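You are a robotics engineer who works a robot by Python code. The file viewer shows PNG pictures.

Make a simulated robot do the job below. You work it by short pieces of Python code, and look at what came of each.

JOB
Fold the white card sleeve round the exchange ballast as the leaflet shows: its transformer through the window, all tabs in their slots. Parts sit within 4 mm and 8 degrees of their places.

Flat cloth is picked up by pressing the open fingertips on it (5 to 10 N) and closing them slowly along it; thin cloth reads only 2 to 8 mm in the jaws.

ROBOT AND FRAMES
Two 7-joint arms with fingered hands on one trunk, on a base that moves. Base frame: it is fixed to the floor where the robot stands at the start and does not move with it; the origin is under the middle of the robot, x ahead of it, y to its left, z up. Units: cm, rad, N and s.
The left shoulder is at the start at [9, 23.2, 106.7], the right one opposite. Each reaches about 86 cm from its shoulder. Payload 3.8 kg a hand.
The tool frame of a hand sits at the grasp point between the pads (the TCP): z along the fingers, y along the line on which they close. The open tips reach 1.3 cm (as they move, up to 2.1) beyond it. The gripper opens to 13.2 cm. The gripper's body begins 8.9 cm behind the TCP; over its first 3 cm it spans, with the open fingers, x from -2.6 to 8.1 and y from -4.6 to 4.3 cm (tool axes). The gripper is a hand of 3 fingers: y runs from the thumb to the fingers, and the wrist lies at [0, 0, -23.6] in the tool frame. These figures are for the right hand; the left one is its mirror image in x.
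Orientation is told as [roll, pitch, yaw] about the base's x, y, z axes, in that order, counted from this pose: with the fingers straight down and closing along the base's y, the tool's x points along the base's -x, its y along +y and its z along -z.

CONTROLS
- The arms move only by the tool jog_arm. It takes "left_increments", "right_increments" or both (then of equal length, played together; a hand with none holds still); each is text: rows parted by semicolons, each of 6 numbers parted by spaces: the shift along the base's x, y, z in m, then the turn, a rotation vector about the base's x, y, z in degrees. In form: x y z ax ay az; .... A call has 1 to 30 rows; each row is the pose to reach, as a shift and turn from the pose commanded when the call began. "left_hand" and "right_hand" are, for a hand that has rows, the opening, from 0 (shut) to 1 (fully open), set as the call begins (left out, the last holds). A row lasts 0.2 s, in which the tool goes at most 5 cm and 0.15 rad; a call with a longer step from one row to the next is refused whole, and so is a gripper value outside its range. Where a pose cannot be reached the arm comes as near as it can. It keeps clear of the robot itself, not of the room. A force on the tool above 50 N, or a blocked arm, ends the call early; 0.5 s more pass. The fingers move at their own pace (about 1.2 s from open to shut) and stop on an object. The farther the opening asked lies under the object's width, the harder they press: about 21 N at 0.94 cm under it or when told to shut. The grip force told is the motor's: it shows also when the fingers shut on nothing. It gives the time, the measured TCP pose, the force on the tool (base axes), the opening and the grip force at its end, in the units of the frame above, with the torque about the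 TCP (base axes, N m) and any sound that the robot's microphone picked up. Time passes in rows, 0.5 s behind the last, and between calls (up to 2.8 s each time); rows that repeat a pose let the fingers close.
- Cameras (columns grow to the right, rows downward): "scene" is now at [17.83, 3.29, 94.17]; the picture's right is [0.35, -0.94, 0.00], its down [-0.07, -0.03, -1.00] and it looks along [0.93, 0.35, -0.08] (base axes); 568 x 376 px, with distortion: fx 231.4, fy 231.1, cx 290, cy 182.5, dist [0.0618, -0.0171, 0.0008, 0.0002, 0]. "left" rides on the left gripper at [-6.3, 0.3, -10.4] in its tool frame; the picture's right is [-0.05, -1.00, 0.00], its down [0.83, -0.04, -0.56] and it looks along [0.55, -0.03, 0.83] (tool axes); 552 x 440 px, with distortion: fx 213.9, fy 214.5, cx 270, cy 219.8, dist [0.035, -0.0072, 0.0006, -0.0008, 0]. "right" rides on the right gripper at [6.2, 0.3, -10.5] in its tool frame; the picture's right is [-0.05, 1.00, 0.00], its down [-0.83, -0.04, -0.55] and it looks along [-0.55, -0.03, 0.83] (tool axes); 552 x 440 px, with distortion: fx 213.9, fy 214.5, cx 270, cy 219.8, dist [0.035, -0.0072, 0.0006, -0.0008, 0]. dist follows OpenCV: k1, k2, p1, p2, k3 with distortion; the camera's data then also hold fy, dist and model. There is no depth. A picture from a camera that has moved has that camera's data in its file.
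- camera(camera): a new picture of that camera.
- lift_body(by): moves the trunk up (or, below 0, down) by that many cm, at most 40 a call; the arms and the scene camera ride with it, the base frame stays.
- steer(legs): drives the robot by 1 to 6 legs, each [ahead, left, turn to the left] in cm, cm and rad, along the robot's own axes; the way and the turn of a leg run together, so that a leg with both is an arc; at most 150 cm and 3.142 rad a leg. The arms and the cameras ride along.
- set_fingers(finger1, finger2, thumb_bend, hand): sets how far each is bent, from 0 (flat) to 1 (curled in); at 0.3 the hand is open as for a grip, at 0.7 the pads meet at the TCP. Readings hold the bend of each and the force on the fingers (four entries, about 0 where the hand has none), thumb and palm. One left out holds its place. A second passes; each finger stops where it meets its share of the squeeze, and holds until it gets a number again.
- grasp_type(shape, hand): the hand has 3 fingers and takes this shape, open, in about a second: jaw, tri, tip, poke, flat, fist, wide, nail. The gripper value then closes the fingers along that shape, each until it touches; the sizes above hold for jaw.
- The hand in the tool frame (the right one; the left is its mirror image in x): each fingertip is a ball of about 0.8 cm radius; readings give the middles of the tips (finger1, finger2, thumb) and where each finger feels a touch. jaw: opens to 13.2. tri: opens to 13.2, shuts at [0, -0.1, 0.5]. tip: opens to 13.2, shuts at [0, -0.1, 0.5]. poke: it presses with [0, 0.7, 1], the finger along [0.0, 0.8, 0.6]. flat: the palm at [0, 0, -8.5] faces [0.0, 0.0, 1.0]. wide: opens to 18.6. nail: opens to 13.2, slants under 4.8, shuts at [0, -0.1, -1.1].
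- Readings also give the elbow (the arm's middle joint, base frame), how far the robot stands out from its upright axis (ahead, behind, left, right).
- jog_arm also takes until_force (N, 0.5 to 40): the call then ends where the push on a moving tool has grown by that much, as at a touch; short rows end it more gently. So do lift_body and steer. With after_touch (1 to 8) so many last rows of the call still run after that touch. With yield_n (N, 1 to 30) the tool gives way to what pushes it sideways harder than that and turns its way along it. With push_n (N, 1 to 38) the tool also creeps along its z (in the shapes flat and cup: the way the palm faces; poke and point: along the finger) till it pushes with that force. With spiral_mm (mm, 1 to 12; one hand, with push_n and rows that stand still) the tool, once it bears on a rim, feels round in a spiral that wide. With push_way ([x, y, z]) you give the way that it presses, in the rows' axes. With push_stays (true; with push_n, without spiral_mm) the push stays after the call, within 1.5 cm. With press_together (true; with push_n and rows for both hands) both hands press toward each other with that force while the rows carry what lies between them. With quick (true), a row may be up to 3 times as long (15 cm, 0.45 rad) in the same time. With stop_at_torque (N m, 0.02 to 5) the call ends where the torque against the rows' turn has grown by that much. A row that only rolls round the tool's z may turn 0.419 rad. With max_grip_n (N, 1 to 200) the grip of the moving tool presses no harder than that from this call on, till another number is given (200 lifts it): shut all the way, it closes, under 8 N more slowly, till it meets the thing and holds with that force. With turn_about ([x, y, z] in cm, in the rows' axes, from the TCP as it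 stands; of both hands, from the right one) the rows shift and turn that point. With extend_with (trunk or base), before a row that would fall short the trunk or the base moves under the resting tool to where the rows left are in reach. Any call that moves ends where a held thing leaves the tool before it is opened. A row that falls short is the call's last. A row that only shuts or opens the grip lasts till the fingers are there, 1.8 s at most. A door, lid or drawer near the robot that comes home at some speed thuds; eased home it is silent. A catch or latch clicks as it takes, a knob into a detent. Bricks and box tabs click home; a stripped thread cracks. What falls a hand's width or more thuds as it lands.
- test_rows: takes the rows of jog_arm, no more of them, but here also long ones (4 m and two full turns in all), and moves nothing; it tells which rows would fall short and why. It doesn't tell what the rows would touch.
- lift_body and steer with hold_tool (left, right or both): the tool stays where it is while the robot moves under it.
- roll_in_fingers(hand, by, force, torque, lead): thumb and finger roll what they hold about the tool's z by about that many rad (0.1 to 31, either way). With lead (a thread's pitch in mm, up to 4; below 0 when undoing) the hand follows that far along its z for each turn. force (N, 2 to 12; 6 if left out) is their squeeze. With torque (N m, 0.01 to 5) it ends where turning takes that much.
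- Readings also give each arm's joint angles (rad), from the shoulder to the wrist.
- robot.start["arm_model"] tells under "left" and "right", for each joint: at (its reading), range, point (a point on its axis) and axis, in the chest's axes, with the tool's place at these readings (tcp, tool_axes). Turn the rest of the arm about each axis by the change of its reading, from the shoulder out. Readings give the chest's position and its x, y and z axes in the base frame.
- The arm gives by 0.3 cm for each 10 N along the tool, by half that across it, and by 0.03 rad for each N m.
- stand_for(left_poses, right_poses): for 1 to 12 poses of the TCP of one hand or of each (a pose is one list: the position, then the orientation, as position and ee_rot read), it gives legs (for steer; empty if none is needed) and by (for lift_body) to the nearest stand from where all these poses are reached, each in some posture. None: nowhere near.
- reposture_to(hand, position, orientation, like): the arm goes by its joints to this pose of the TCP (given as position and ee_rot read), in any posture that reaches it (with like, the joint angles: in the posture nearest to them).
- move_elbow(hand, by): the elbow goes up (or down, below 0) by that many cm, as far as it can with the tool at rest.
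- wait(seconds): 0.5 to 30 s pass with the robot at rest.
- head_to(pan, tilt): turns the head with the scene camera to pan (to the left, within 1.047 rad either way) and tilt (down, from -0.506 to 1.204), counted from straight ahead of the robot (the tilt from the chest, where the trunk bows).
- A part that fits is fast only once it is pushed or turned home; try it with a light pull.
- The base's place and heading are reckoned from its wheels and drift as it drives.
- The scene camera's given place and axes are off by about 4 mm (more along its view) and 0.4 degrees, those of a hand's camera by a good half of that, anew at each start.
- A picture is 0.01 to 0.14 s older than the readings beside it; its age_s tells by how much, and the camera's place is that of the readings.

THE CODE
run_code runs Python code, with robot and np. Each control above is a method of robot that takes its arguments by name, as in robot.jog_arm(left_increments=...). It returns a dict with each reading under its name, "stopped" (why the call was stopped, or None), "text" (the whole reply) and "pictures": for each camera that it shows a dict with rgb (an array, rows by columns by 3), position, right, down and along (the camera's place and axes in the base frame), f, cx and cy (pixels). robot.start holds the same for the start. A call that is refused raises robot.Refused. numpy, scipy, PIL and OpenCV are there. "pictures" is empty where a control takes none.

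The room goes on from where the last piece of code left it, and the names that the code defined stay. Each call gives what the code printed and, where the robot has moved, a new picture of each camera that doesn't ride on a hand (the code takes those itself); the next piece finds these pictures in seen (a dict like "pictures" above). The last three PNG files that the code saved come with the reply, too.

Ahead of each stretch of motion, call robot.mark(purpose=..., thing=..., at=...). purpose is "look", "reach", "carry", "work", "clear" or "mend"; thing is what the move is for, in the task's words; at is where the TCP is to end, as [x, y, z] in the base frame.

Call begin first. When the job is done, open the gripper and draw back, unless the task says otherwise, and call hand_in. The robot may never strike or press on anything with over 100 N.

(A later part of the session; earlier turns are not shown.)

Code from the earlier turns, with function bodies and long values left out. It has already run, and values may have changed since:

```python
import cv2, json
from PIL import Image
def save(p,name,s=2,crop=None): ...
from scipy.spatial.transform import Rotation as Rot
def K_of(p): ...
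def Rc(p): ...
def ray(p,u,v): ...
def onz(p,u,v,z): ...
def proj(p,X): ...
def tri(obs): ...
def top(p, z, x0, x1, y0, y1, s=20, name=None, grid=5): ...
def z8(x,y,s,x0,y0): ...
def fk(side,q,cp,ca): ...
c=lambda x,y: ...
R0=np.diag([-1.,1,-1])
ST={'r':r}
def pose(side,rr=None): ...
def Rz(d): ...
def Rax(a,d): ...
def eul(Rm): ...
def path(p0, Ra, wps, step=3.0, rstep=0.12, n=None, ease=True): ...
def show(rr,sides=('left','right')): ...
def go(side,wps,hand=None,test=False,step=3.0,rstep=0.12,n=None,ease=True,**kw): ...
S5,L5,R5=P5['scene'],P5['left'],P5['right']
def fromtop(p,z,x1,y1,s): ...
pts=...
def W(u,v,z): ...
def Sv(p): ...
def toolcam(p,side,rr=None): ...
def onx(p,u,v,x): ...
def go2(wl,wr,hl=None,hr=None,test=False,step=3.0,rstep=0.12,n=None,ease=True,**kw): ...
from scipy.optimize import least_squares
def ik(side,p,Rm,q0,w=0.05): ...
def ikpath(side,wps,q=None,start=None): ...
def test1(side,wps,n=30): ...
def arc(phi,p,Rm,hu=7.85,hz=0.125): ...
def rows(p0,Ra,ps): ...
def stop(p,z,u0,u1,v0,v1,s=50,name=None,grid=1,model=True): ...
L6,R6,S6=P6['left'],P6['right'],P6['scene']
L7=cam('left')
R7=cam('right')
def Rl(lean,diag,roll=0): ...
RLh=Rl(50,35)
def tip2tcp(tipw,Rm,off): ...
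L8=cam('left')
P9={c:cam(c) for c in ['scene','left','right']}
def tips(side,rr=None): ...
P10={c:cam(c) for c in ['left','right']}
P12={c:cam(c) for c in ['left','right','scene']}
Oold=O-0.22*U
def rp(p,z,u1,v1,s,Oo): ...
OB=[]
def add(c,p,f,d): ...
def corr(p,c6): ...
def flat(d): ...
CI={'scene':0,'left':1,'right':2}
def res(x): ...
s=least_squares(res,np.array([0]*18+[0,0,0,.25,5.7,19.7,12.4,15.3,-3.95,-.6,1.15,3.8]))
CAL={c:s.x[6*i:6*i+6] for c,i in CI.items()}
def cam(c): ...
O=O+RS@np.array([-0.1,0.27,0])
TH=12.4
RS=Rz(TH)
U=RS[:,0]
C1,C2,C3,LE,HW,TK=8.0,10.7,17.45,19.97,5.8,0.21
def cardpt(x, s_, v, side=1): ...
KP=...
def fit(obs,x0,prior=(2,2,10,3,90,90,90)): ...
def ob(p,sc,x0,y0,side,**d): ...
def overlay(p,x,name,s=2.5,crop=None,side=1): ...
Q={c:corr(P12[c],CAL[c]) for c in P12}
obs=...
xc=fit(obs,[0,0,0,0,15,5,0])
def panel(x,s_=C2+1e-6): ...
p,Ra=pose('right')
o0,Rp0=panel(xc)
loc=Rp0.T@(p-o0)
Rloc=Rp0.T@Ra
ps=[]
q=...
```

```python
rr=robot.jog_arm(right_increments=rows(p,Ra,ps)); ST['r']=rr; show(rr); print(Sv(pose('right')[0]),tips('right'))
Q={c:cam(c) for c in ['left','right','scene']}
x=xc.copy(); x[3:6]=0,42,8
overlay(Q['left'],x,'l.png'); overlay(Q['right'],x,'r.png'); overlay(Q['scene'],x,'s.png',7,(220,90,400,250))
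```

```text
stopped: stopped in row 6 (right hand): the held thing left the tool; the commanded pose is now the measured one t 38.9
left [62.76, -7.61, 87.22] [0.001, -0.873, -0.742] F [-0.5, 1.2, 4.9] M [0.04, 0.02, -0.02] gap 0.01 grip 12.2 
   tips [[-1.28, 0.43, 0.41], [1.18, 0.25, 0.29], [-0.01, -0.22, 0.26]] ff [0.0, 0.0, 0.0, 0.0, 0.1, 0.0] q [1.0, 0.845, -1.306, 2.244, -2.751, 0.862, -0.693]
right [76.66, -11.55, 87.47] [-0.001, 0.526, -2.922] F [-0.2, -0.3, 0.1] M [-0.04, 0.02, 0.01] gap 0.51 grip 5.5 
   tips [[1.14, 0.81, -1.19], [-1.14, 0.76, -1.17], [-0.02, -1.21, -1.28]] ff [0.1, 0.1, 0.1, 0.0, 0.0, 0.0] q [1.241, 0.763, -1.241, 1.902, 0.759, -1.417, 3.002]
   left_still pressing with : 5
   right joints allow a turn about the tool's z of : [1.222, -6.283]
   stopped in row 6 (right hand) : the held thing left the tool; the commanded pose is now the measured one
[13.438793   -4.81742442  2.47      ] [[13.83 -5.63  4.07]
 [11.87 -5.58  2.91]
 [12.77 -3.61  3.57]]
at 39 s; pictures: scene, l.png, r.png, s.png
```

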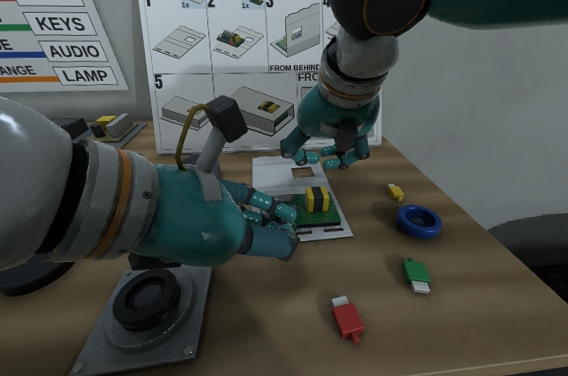

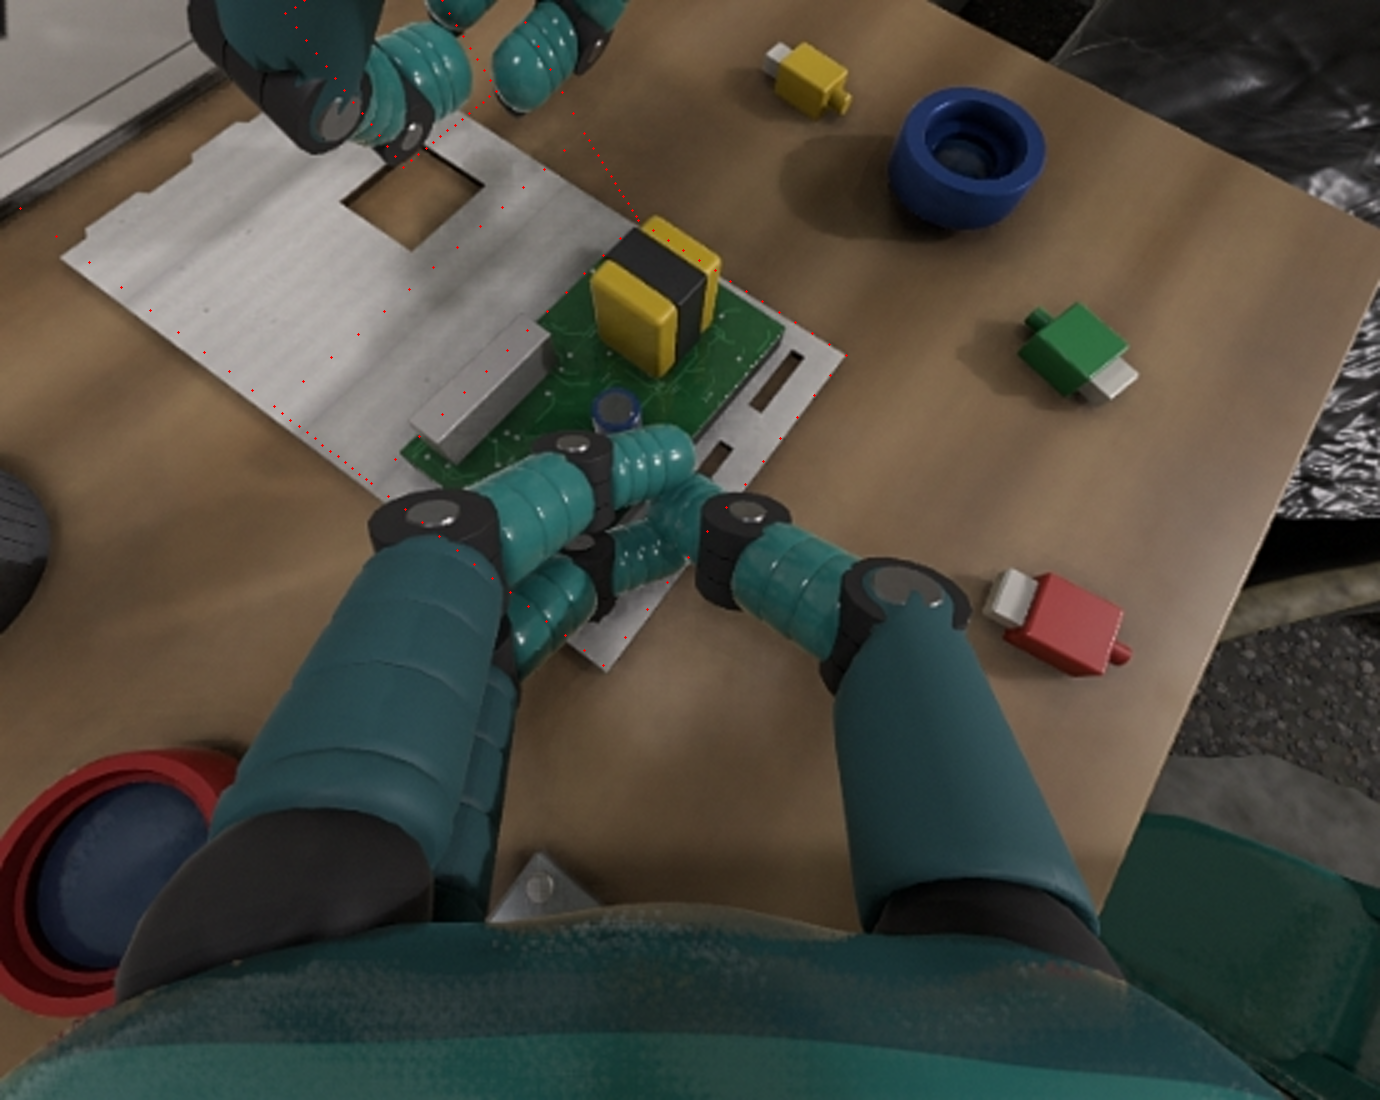

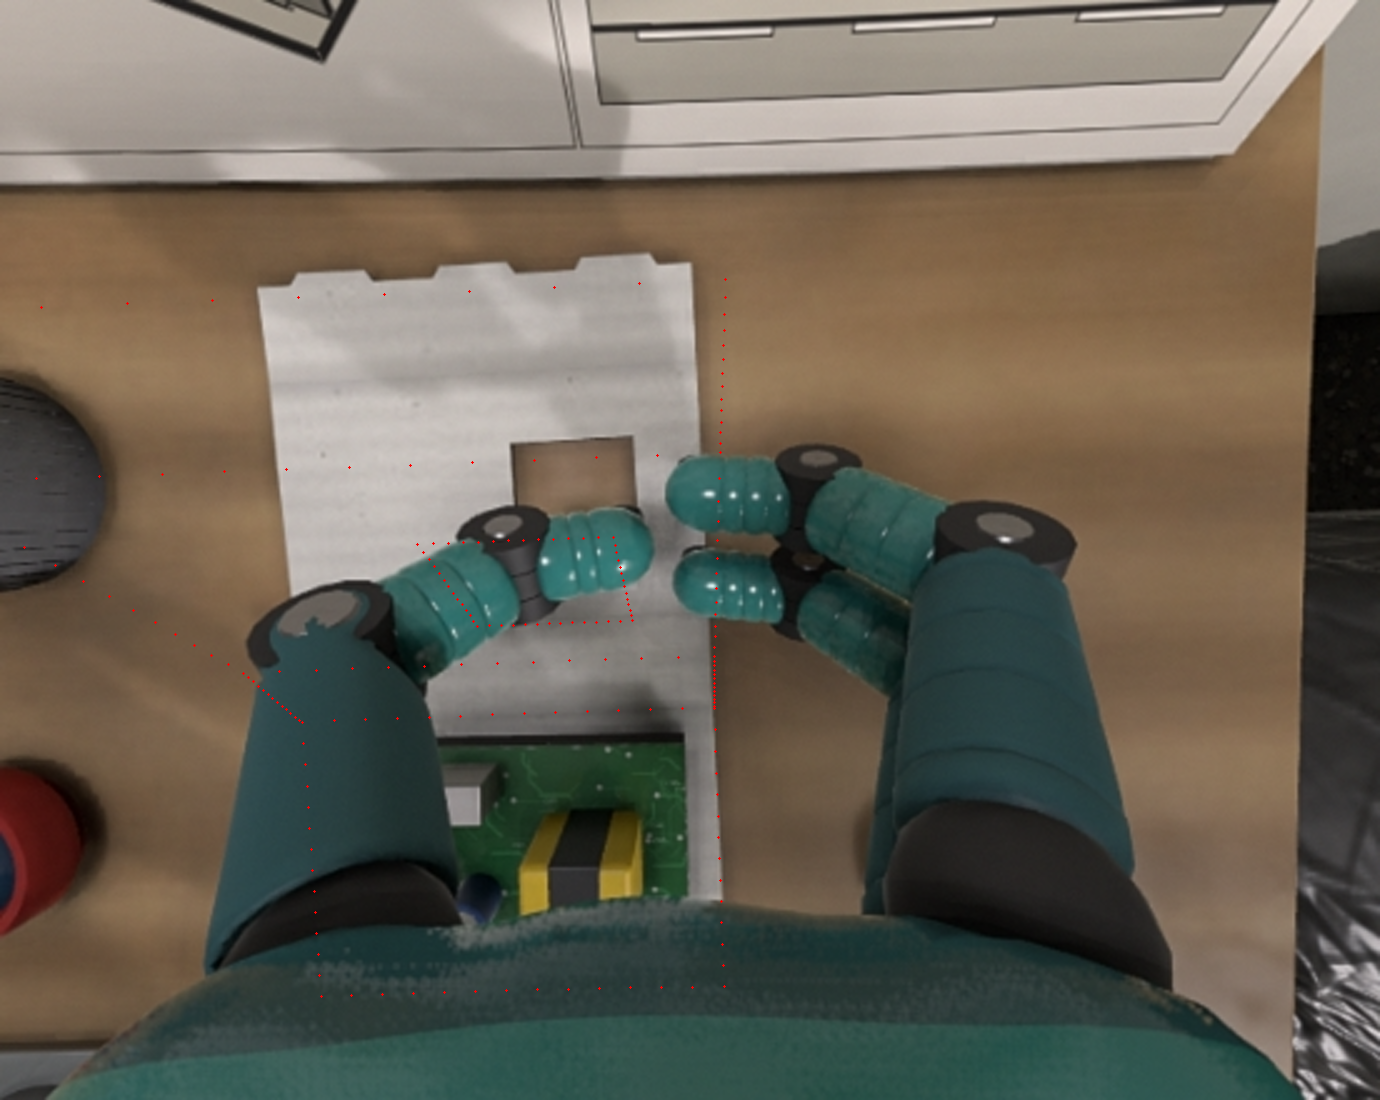

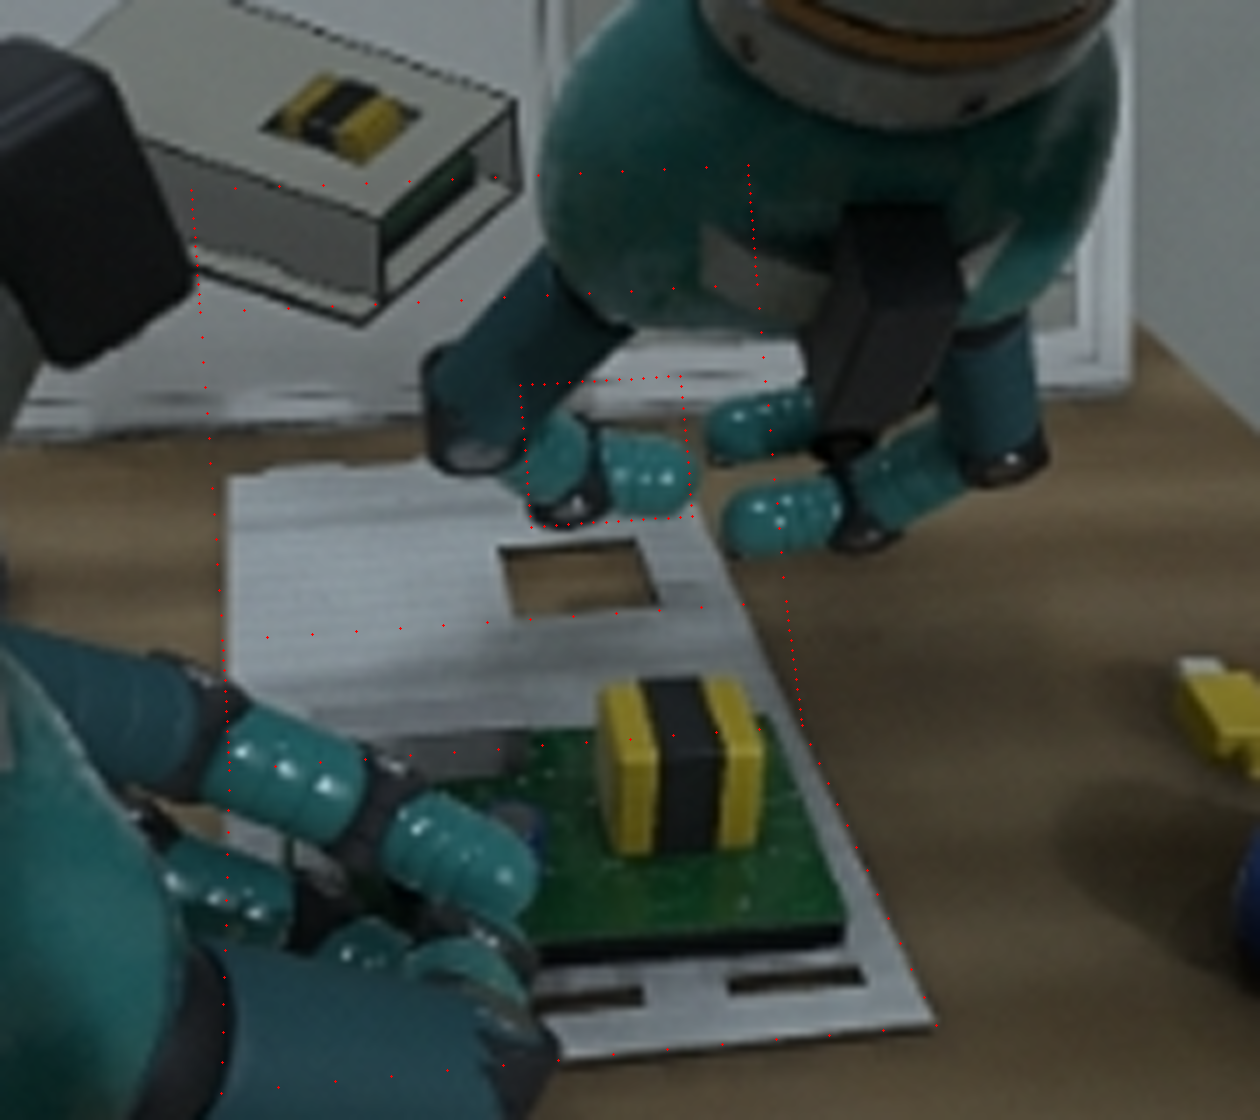

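```python
Q13=Q
Q12={c:corr(P12[c],CAL[c]) for c in P12}
stop(Q13['left'],0.21,-1,21,-7,7,55,'l.png'); stop(Q13['right'],0.21,3,21,-7,7,55,'r.png')
a=cv2.resize(Q12['scene']['rgb'][130:245,240:360],None,fx=6,fy=6,interpolation=cv2.INTER_CUBIC); b=cv2.resize(Q13['scene']['rgb'][130:245,240:360],None,fx=6,fy=6,interpolation=cv2.INTER_CUBIC)
Image.fromarray(np.hstack([a,b])).save('s.png')
# base pitch in the lifted state from the ballast's shift in the left picture
g=lambda p:cv2.cvtColor(p['rgb'],cv2.COLOR_RGB2GRAY)
Q10=corr(P10['left'],CAL['left'])
pt=np.array([[[660,215]],[[720,257]],[[665,375]],[[535,318]],[[411,423]],[[403,452]],[[785,327]],[[845,356]],[[778,381]]],np.float32)/2.5
for nm,qq in (('lift',Q12['left']),('now',Q13['left'])):
    n,st,_=cv2.calcOpticalFlowPyrLK(g(Q10),g(qq),pt,None,winSize=(11,11),maxLevel=1); print(nm,(n-pt)[:,0].round(1).tolist())
for name,X_ in (('tr',[5.7,-3.5,3.26]),('hs',[7.1,.5,2.25]),('bl',[7.3,4.75,.81])):
    X_=np.array(X_); print(name,proj(Q10,W(*X_)).round(1)*2.5,(proj(Q10,W(*(Rax([0,1,0],-1)@X_)))-proj(Q10,W(*X_))).round(2))
```

```text
lift [[1.100000023841858, -1.600000023841858], [1.399999976158142, -0.6000000238418579], [0.10000000149011612, -0.699999988079071], [-0.699999988079071, -2.5], [-2.299999952316284, -1.7999999523162842], [-2.200000047683716, -1.7999999523162842], [-0.10000000149011612, -0.6000000238418579], [0.30000001192092896, -0.20000000298023224], [-0.6000000238418579, 0.8999999761581421]]
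now [[-0.20000000298023224, 0.30000001192092896], [0.0, 0.4000000059604645], [-0.4000000059604645, 0.5], [0.30000001192092896, 0.10000000149011612], [-0.20000000298023224, 1.2999999523162842], [-0.20000000298023224, 0.10000000149011612], [-0.5, 0.0], [0.10000000149011612, -0.5], [-21.899999618530273, 22.899999618530273]]
tr [[647.75 214.5 ]] [[ 0.71 -0.94]]
hs [[509.25 317.  ]] [[-0.03 -1.03]]
bl [[407.75 456.5 ]] [[-0.7  -0.75]]
at 39 s; pictures: l.png, r.png, s.png
```

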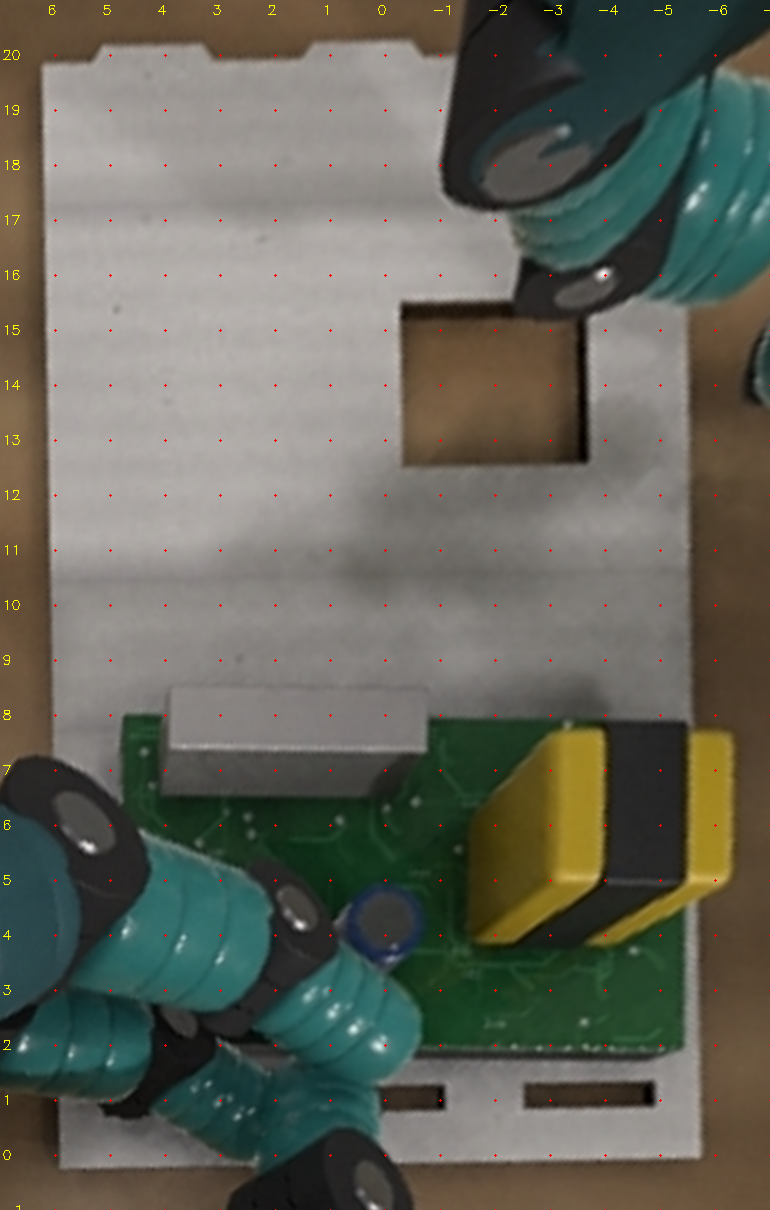

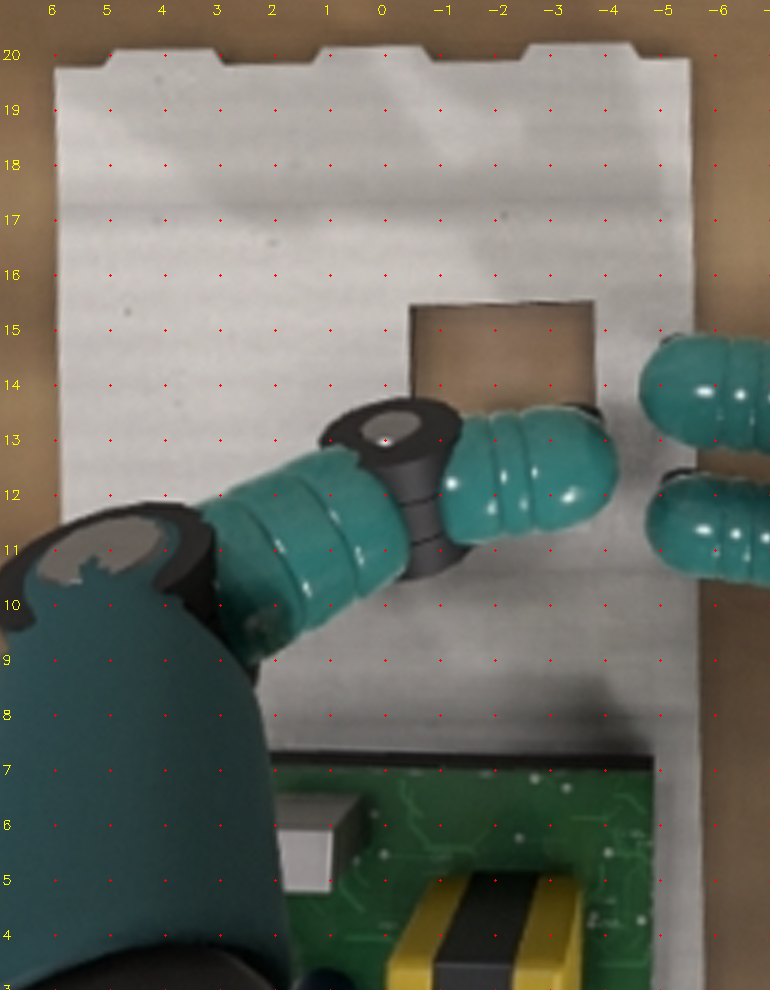

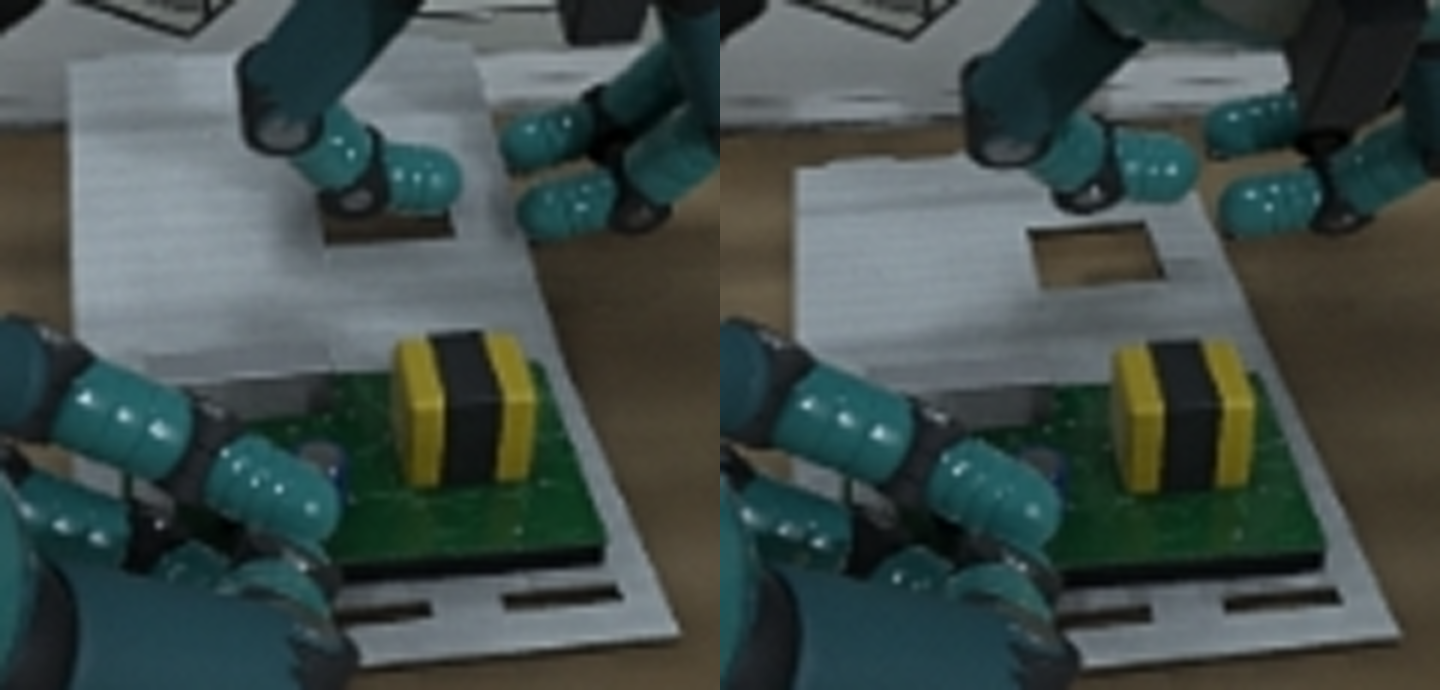

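```python
L8c=corr(L8,CAL['left']); R9c=corr(P9['right'],CAL['right']); S8=corr(S6,CAL['scene'])
ims=[]
for z in (1.5,1.7,2.25):
    ims.append(np.vstack([stop(L8c,z,1,8,0,6,70),stop(R9c,z,1,8,0,6,70)]))
Image.fromarray(np.hstack(ims)).save('l.png')
```

```text
at 39 s; pictures: l.png
```

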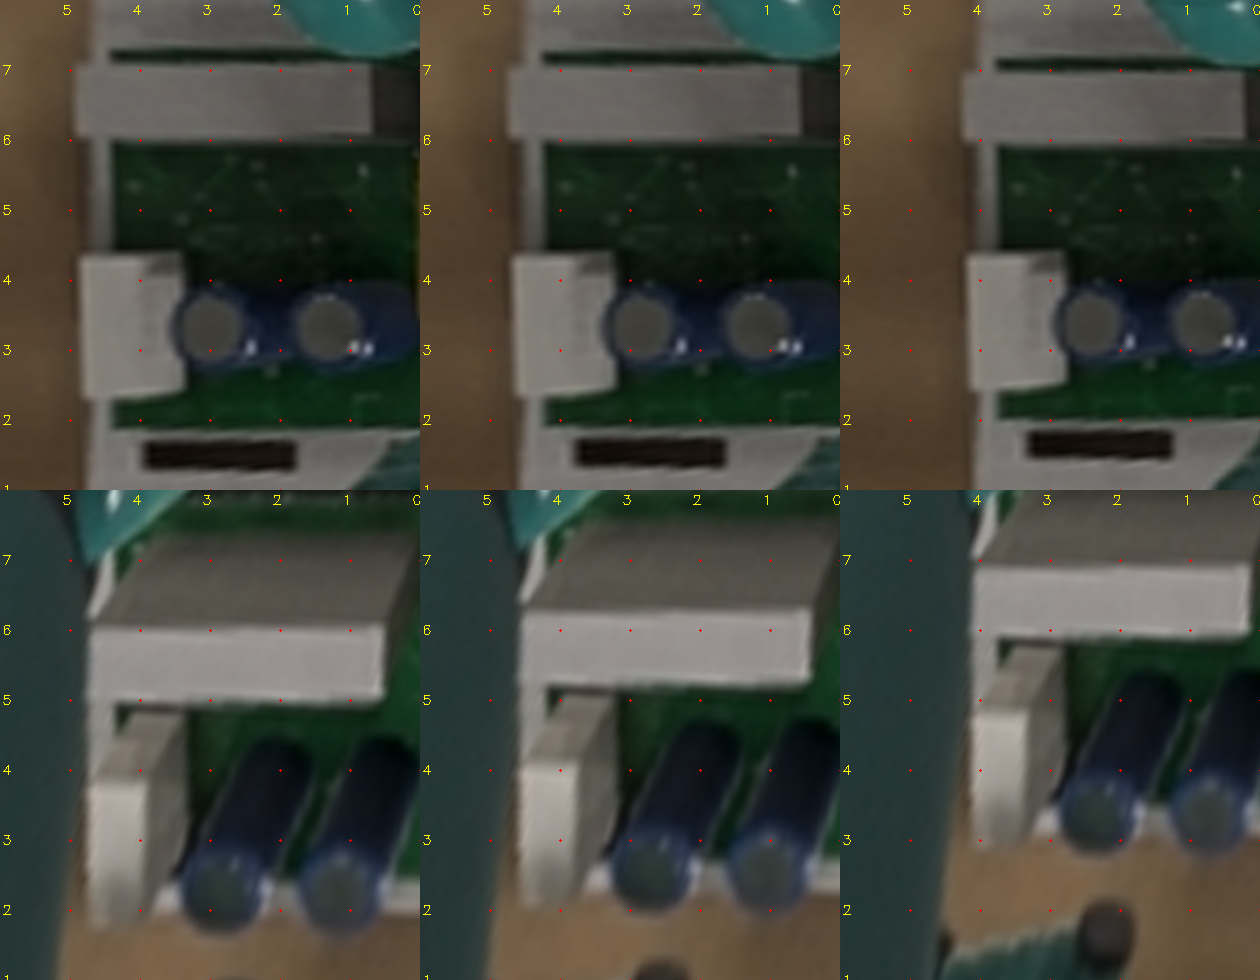

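```python
robot.mark(purpose="mend",thing="white card sleeve",at=list(W(14.05,-4.7,-0.2)))
pl,Rlm=pose('left'); tl=tips('left')[1]; print(tl)
f2=np.array([1.21,0.38,0.38]); lt=lambda u,v,z: tip2tcp(W(u,v,z),RLh,f2)
RR2=Rax(U,-2)@Rz(TH+0.6-180)@R0
wl=[(lt(0.8,2.8,3.3),RLh),(lt(2.2,3.7,3.9),RLh),(lt(3.35,4.1,3.6),RLh),(lt(3.35,4.1,3.05),RLh)]
wr=[(W(14.0,-4.72,1.9),RR2),(W(14.05,-4.72,0.45),RR2)]
rr=go2(wl,wr,hr=0.215,step=1.0,rstep=0.09)
print(tips('left'),tips('right'),Sv(pose('right')[0]))
Q={c:cam(c) for c in ['left','right','scene']}
stop(Q['right'],0.21,3,21,-9,3,55,'r.png'); save(Q['left'],'l.png',2.5); save(Q['scene'],'s.png',7,(220,90,400,250))
```

```text
[0.61 2.6  1.13]
stopped: None t 41.4
left [65.0, -5.66, 89.16] [0.002, -0.872, -0.754] F [0.2, 0.4, -0.4] M [-0.02, 0.0, 0.01] gap 0.01 grip 11.9 
   tips [[-1.28, 0.43, 0.41], [1.13, 0.39, 0.38], [-0.01, -0.22, 0.26]] ff [0.0, 0.0, 0.0, 0.0, 0.0, 0.0] q [1.066, 0.913, -1.285, 2.213, -2.621, 0.787, -0.752]
right [77.29, -11.35, 85.36] [0.037, -0.005, -2.916] F [0.3, -0.1, 0.2] M [0.02, 0.01, 0.0] gap 2.74 grip 0.1 
   tips [[1.2, 2.2, -1.09], [-1.16, 2.24, -1.01], [0.09, -2.32, -1.18]] ff [0.0, 0.0, 0.0, 0.1, 0.1, 0.1] q [1.306, 0.564, -1.103, 1.335, 1.262, -1.593, 2.548]
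   left joints allow a turn about the tool's z of : [2.618, -4.189]
   right joints allow a turn about the tool's z of : [0.524, -5.585]
[[4.31 2.74 4.88]
 [3.39 4.02 3.05]
 [3.25 3.15 4.  ]] [[15.32 -6.9   1.52]
 [12.96 -6.97  1.46]
 [14.17 -2.39  1.45]] [14.0970436  -4.75737322  0.36      ]
at 41 s; pictures: scene, r.png, l.png, s.png
```

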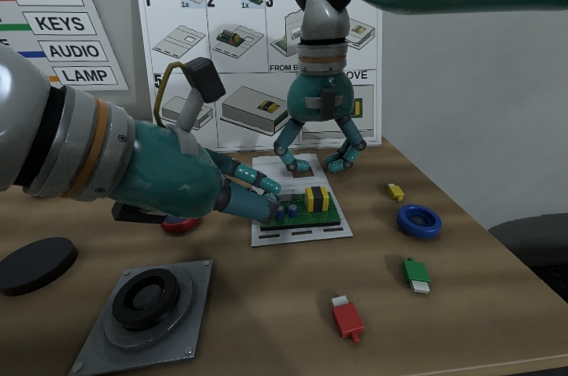

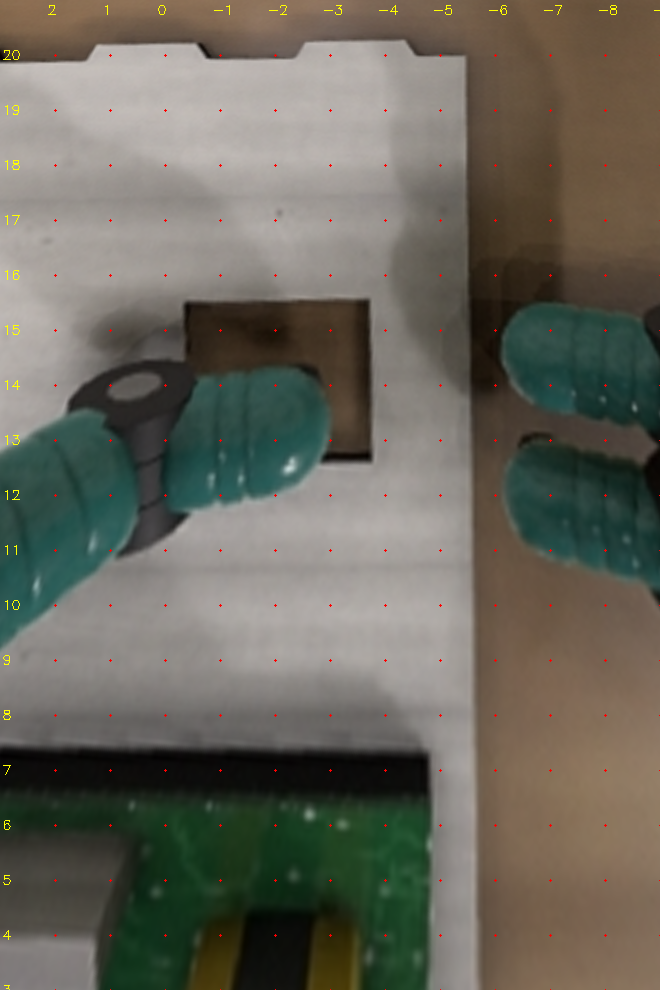

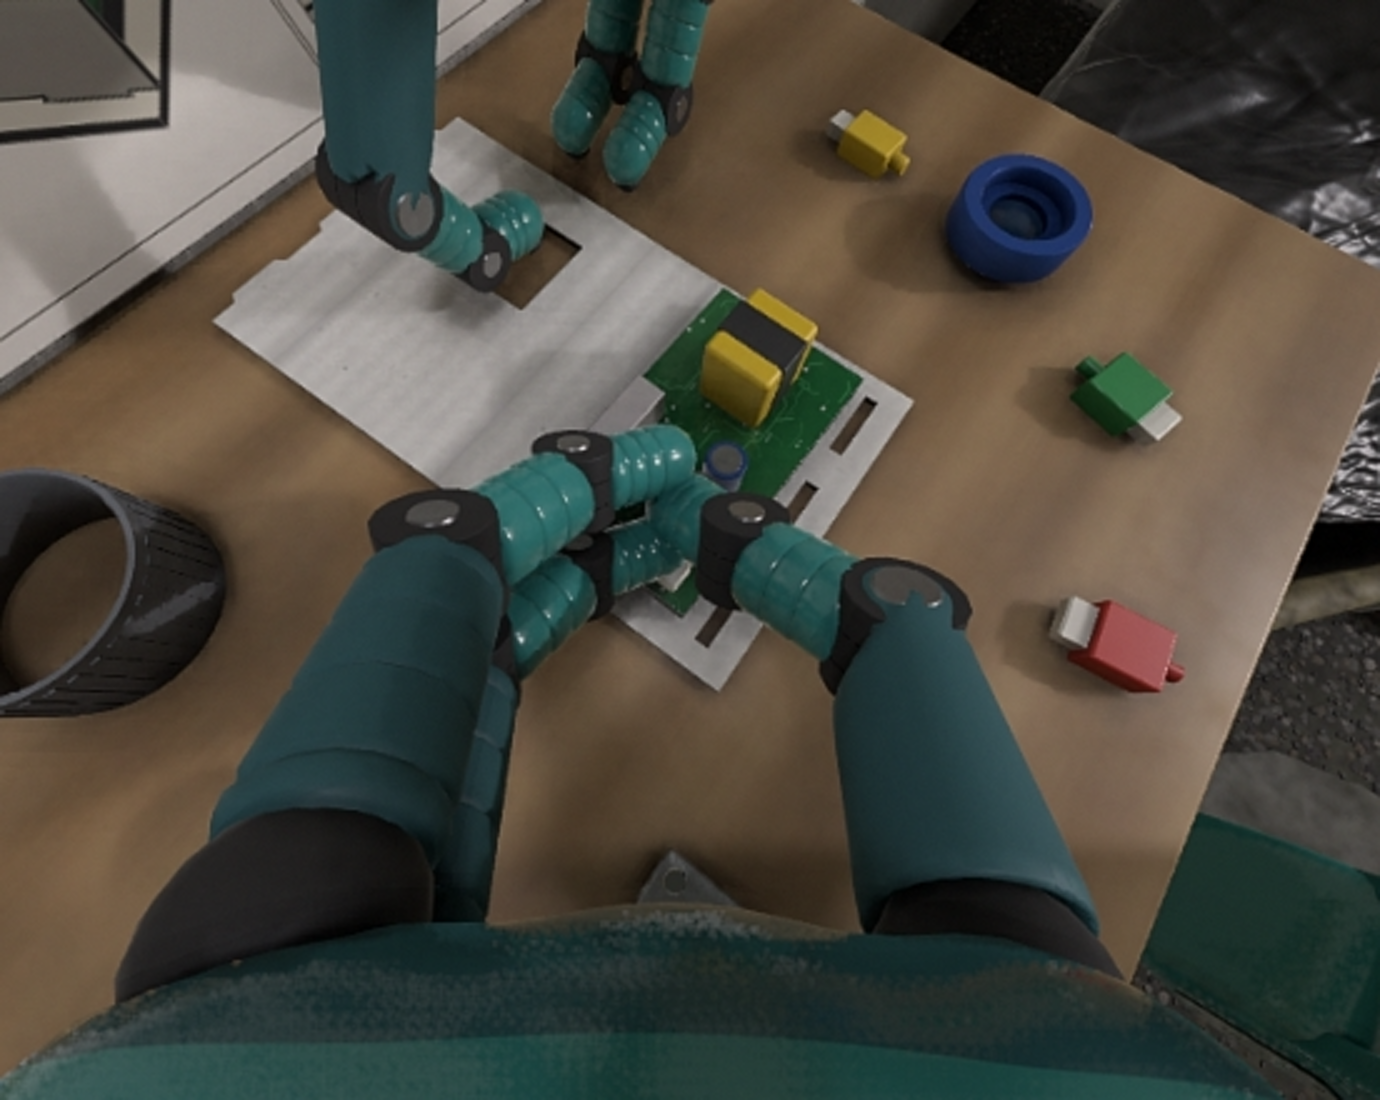

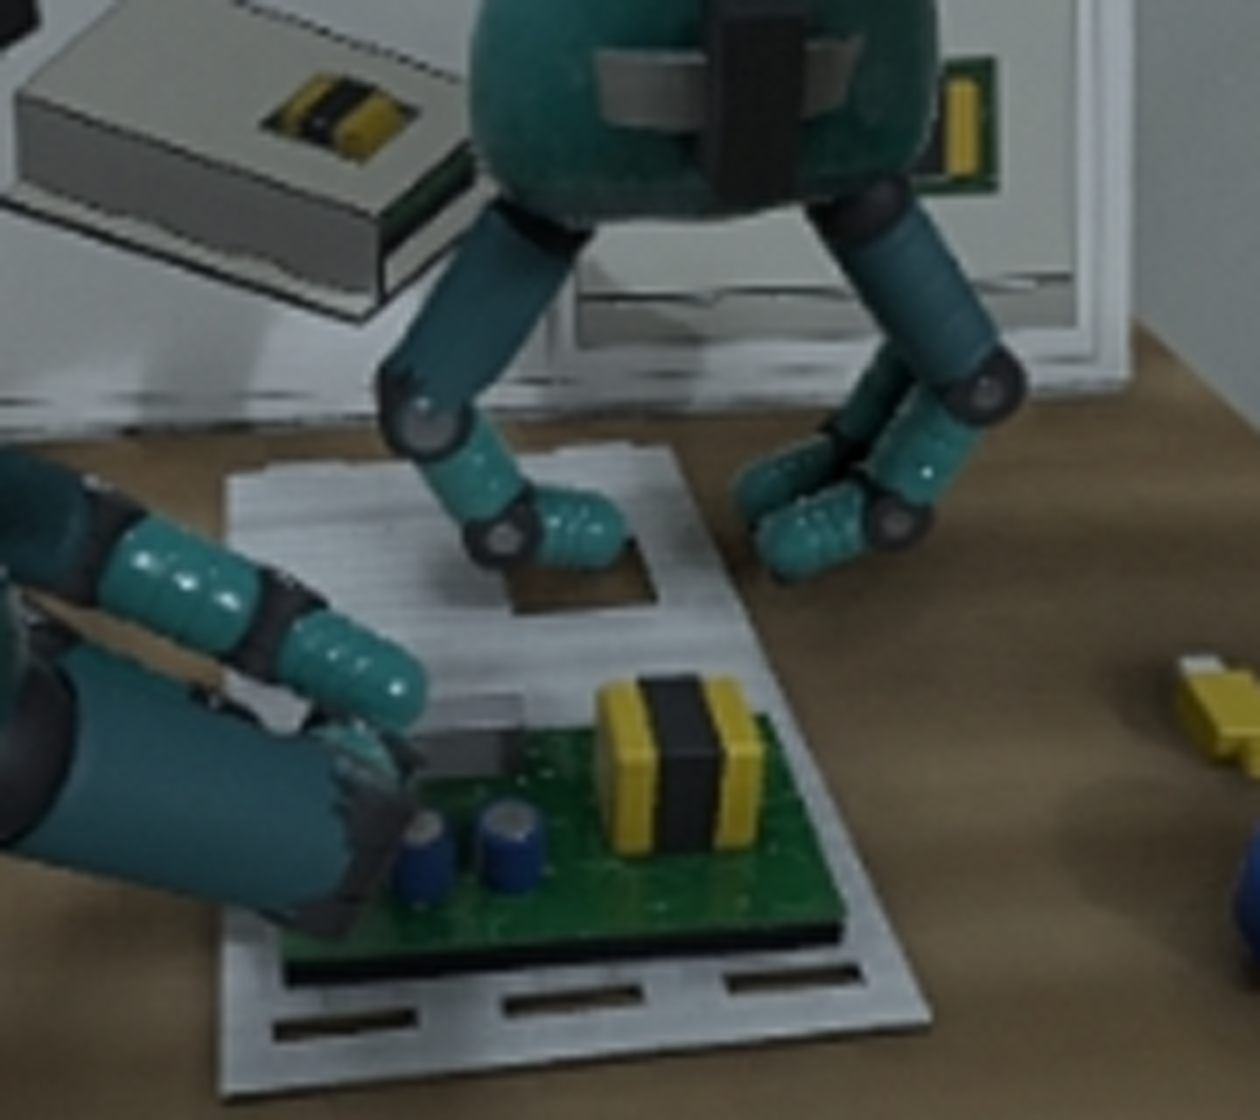

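```python
Z6=lambda n:'; '.join(['0 0 0 0 0 0']*n)
robot.mark(purpose="work",thing="exchange ballast",at=list(pose('left')[0]-[0,0,.4]))
rr=robot.jog_arm(left_increments='0 0 -0.001 0 0 0; '+'; '.join(['0 0 -0.002 0 0 0']*4),push_n=9,push_way=[0,0,-1],push_stays=True); ST['r']=rr; show(rr,('left',)); print(tips('left'))
robot.mark(purpose="mend",thing="white card sleeve",at=list(W(14.05,-4.7,-0.25)))
d=RS@np.array([0,0.08,0])/100
rr=robot.jog_arm(right_increments='; '.join(['%.5f %.5f %.5f 0 0 0'%(d[0],d[1],-0.003)]*5),push_n=4,push_way=[0,0,-1]); ST['r']=rr; show(rr,('right',)); print(tips('right'),Sv(pose('right')[0]))
if rr['right_force'][2]>2:
    rr=robot.jog_arm(right_increments=Z6(5),right_hand=0.0,max_grip_n=6,push_n=4,push_way=[0,0,-1]); ST['r']=rr; show(rr); print(tips('right'),Sv(pose('right')[0]))
Q={c:cam(c) for c in ['left','right','scene']}
save(Q['left'],'l.png',8,(140,20,300,150)); save(Q['right'],'r.png',5,(150,120,400,320)); save(Q['scene'],'s.png',10,(250,120,380,200))
```

```text
stopped: None t 42.7
left [65.17, -5.84, 89.01] [0.01, -0.88, -0.76] F [1.1, 0.1, 8.5] M [0.04, -0.02, -0.02] gap 0.01 grip 12.1 
   tips [[-1.28, 0.43, 0.41], [1.21, 0.3, 0.27], [-0.01, -0.22, 0.26]] ff [0.0, 13.8, 0.0, 0.1, 0.1, 0.1] q [1.056, 0.908, -1.285, 2.206, -2.635, 0.78, -0.756]
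   left_mean force : [0.69, -0.01, 10.26]
   left_still pressing with : 9
   left_touch : [None, [1.21, 0.17, 0.86], None]
   right_mean force : [-0.05, -0.14, -0.39]
   left joints allow a turn about the tool's z of : [2.618, -4.189]
[[4.43 2.54 4.74]
 [3.38 3.86 2.91]
 [3.38 2.93 3.85]]
stopped: None t 43.9
right [77.23, -11.14, 84.62] [0.036, -0.003, -2.914] F [-0.1, 0.2, 5.2] M [0.11, 0.02, -0.01] gap 2.79 grip 0.1 
   tips [[1.2, 2.2, -1.09], [-1.22, 2.12, -1.2], [-0.04, -2.31, -1.37]] ff [0.5, 0.6, 0.0, 0.0, 4.3, 0.1] q [1.297, 0.553, -1.107, 1.321, 1.251, -1.581, 2.541]
   left_mean force : [0.58, -0.13, 8.4]
   left_still pressing with : 9
   left_touch : [None, [1.17, 0.21, 0.81], None]
   right_mean force : [0.14, -0.16, 2.07]
   right_touch : [[1.4, 1.71, -0.39], [-0.93, 1.72, -0.31], [-0.01, -2.25, -0.4]]
   right joints allow a turn about the tool's z of : [0.524, -5.585]
[[15.31 -6.69  0.78]
 [12.89 -6.63  0.9 ]
 [14.02 -2.18  0.91]] [14.08353769 -4.53938792 -0.38      ]
stopped: None t 45.4
left [65.2, -5.84, 89.0] [0.009, -0.88, -0.761] F [0.5, 0.6, 9.7] M [0.04, -0.04, -0.02] gap 0.01 grip 12.0 
   tips [[-1.28, 0.43, 0.41], [1.21, 0.3, 0.27], [-0.01, -0.22, 0.26]] ff [0.1, 14.5, 0.0, 0.0, 0.1, 0.1] q [1.056, 0.906, -1.285, 2.204, -2.635, 0.778, -0.757]
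right [77.16, -11.17, 84.73] [0.036, -0.003, -2.914] F [0.1, 0.4, 2.2] M [0.0, 0.0, 0.01] gap 1.47 grip 5.5 
   tips [[1.16, 1.7, -1.0], [-1.2, 1.71, -1.02], [0.0, -1.39, -1.12]] ff [0.4, 0.5, 0.0, 0.1, 2.0, 0.0] q [1.297, 0.553, -1.107, 1.325, 1.251, -1.583, 2.545]
   left_mean force : [0.66, -0.43, 9.56]
   left_still pressing with : 9
   left_touch : [None, [1.18, 0.2, 0.85], None]
   right_mean force : [-0.24, 0.98, 3.45]
   right_touch : [None, [-1.22, 1.2, -0.52], [0.03, -1.23, -0.39]]
   right joints allow a turn about the tool's z of : [0.524, -5.585]
[[15.19 -6.2   0.79]
 [12.83 -6.24  0.81]
 [14.   -3.12  0.8 ]] [14.00872857 -4.55365661 -0.27      ]
at 45 s; pictures: scene, l.png, r.png, s.png
```

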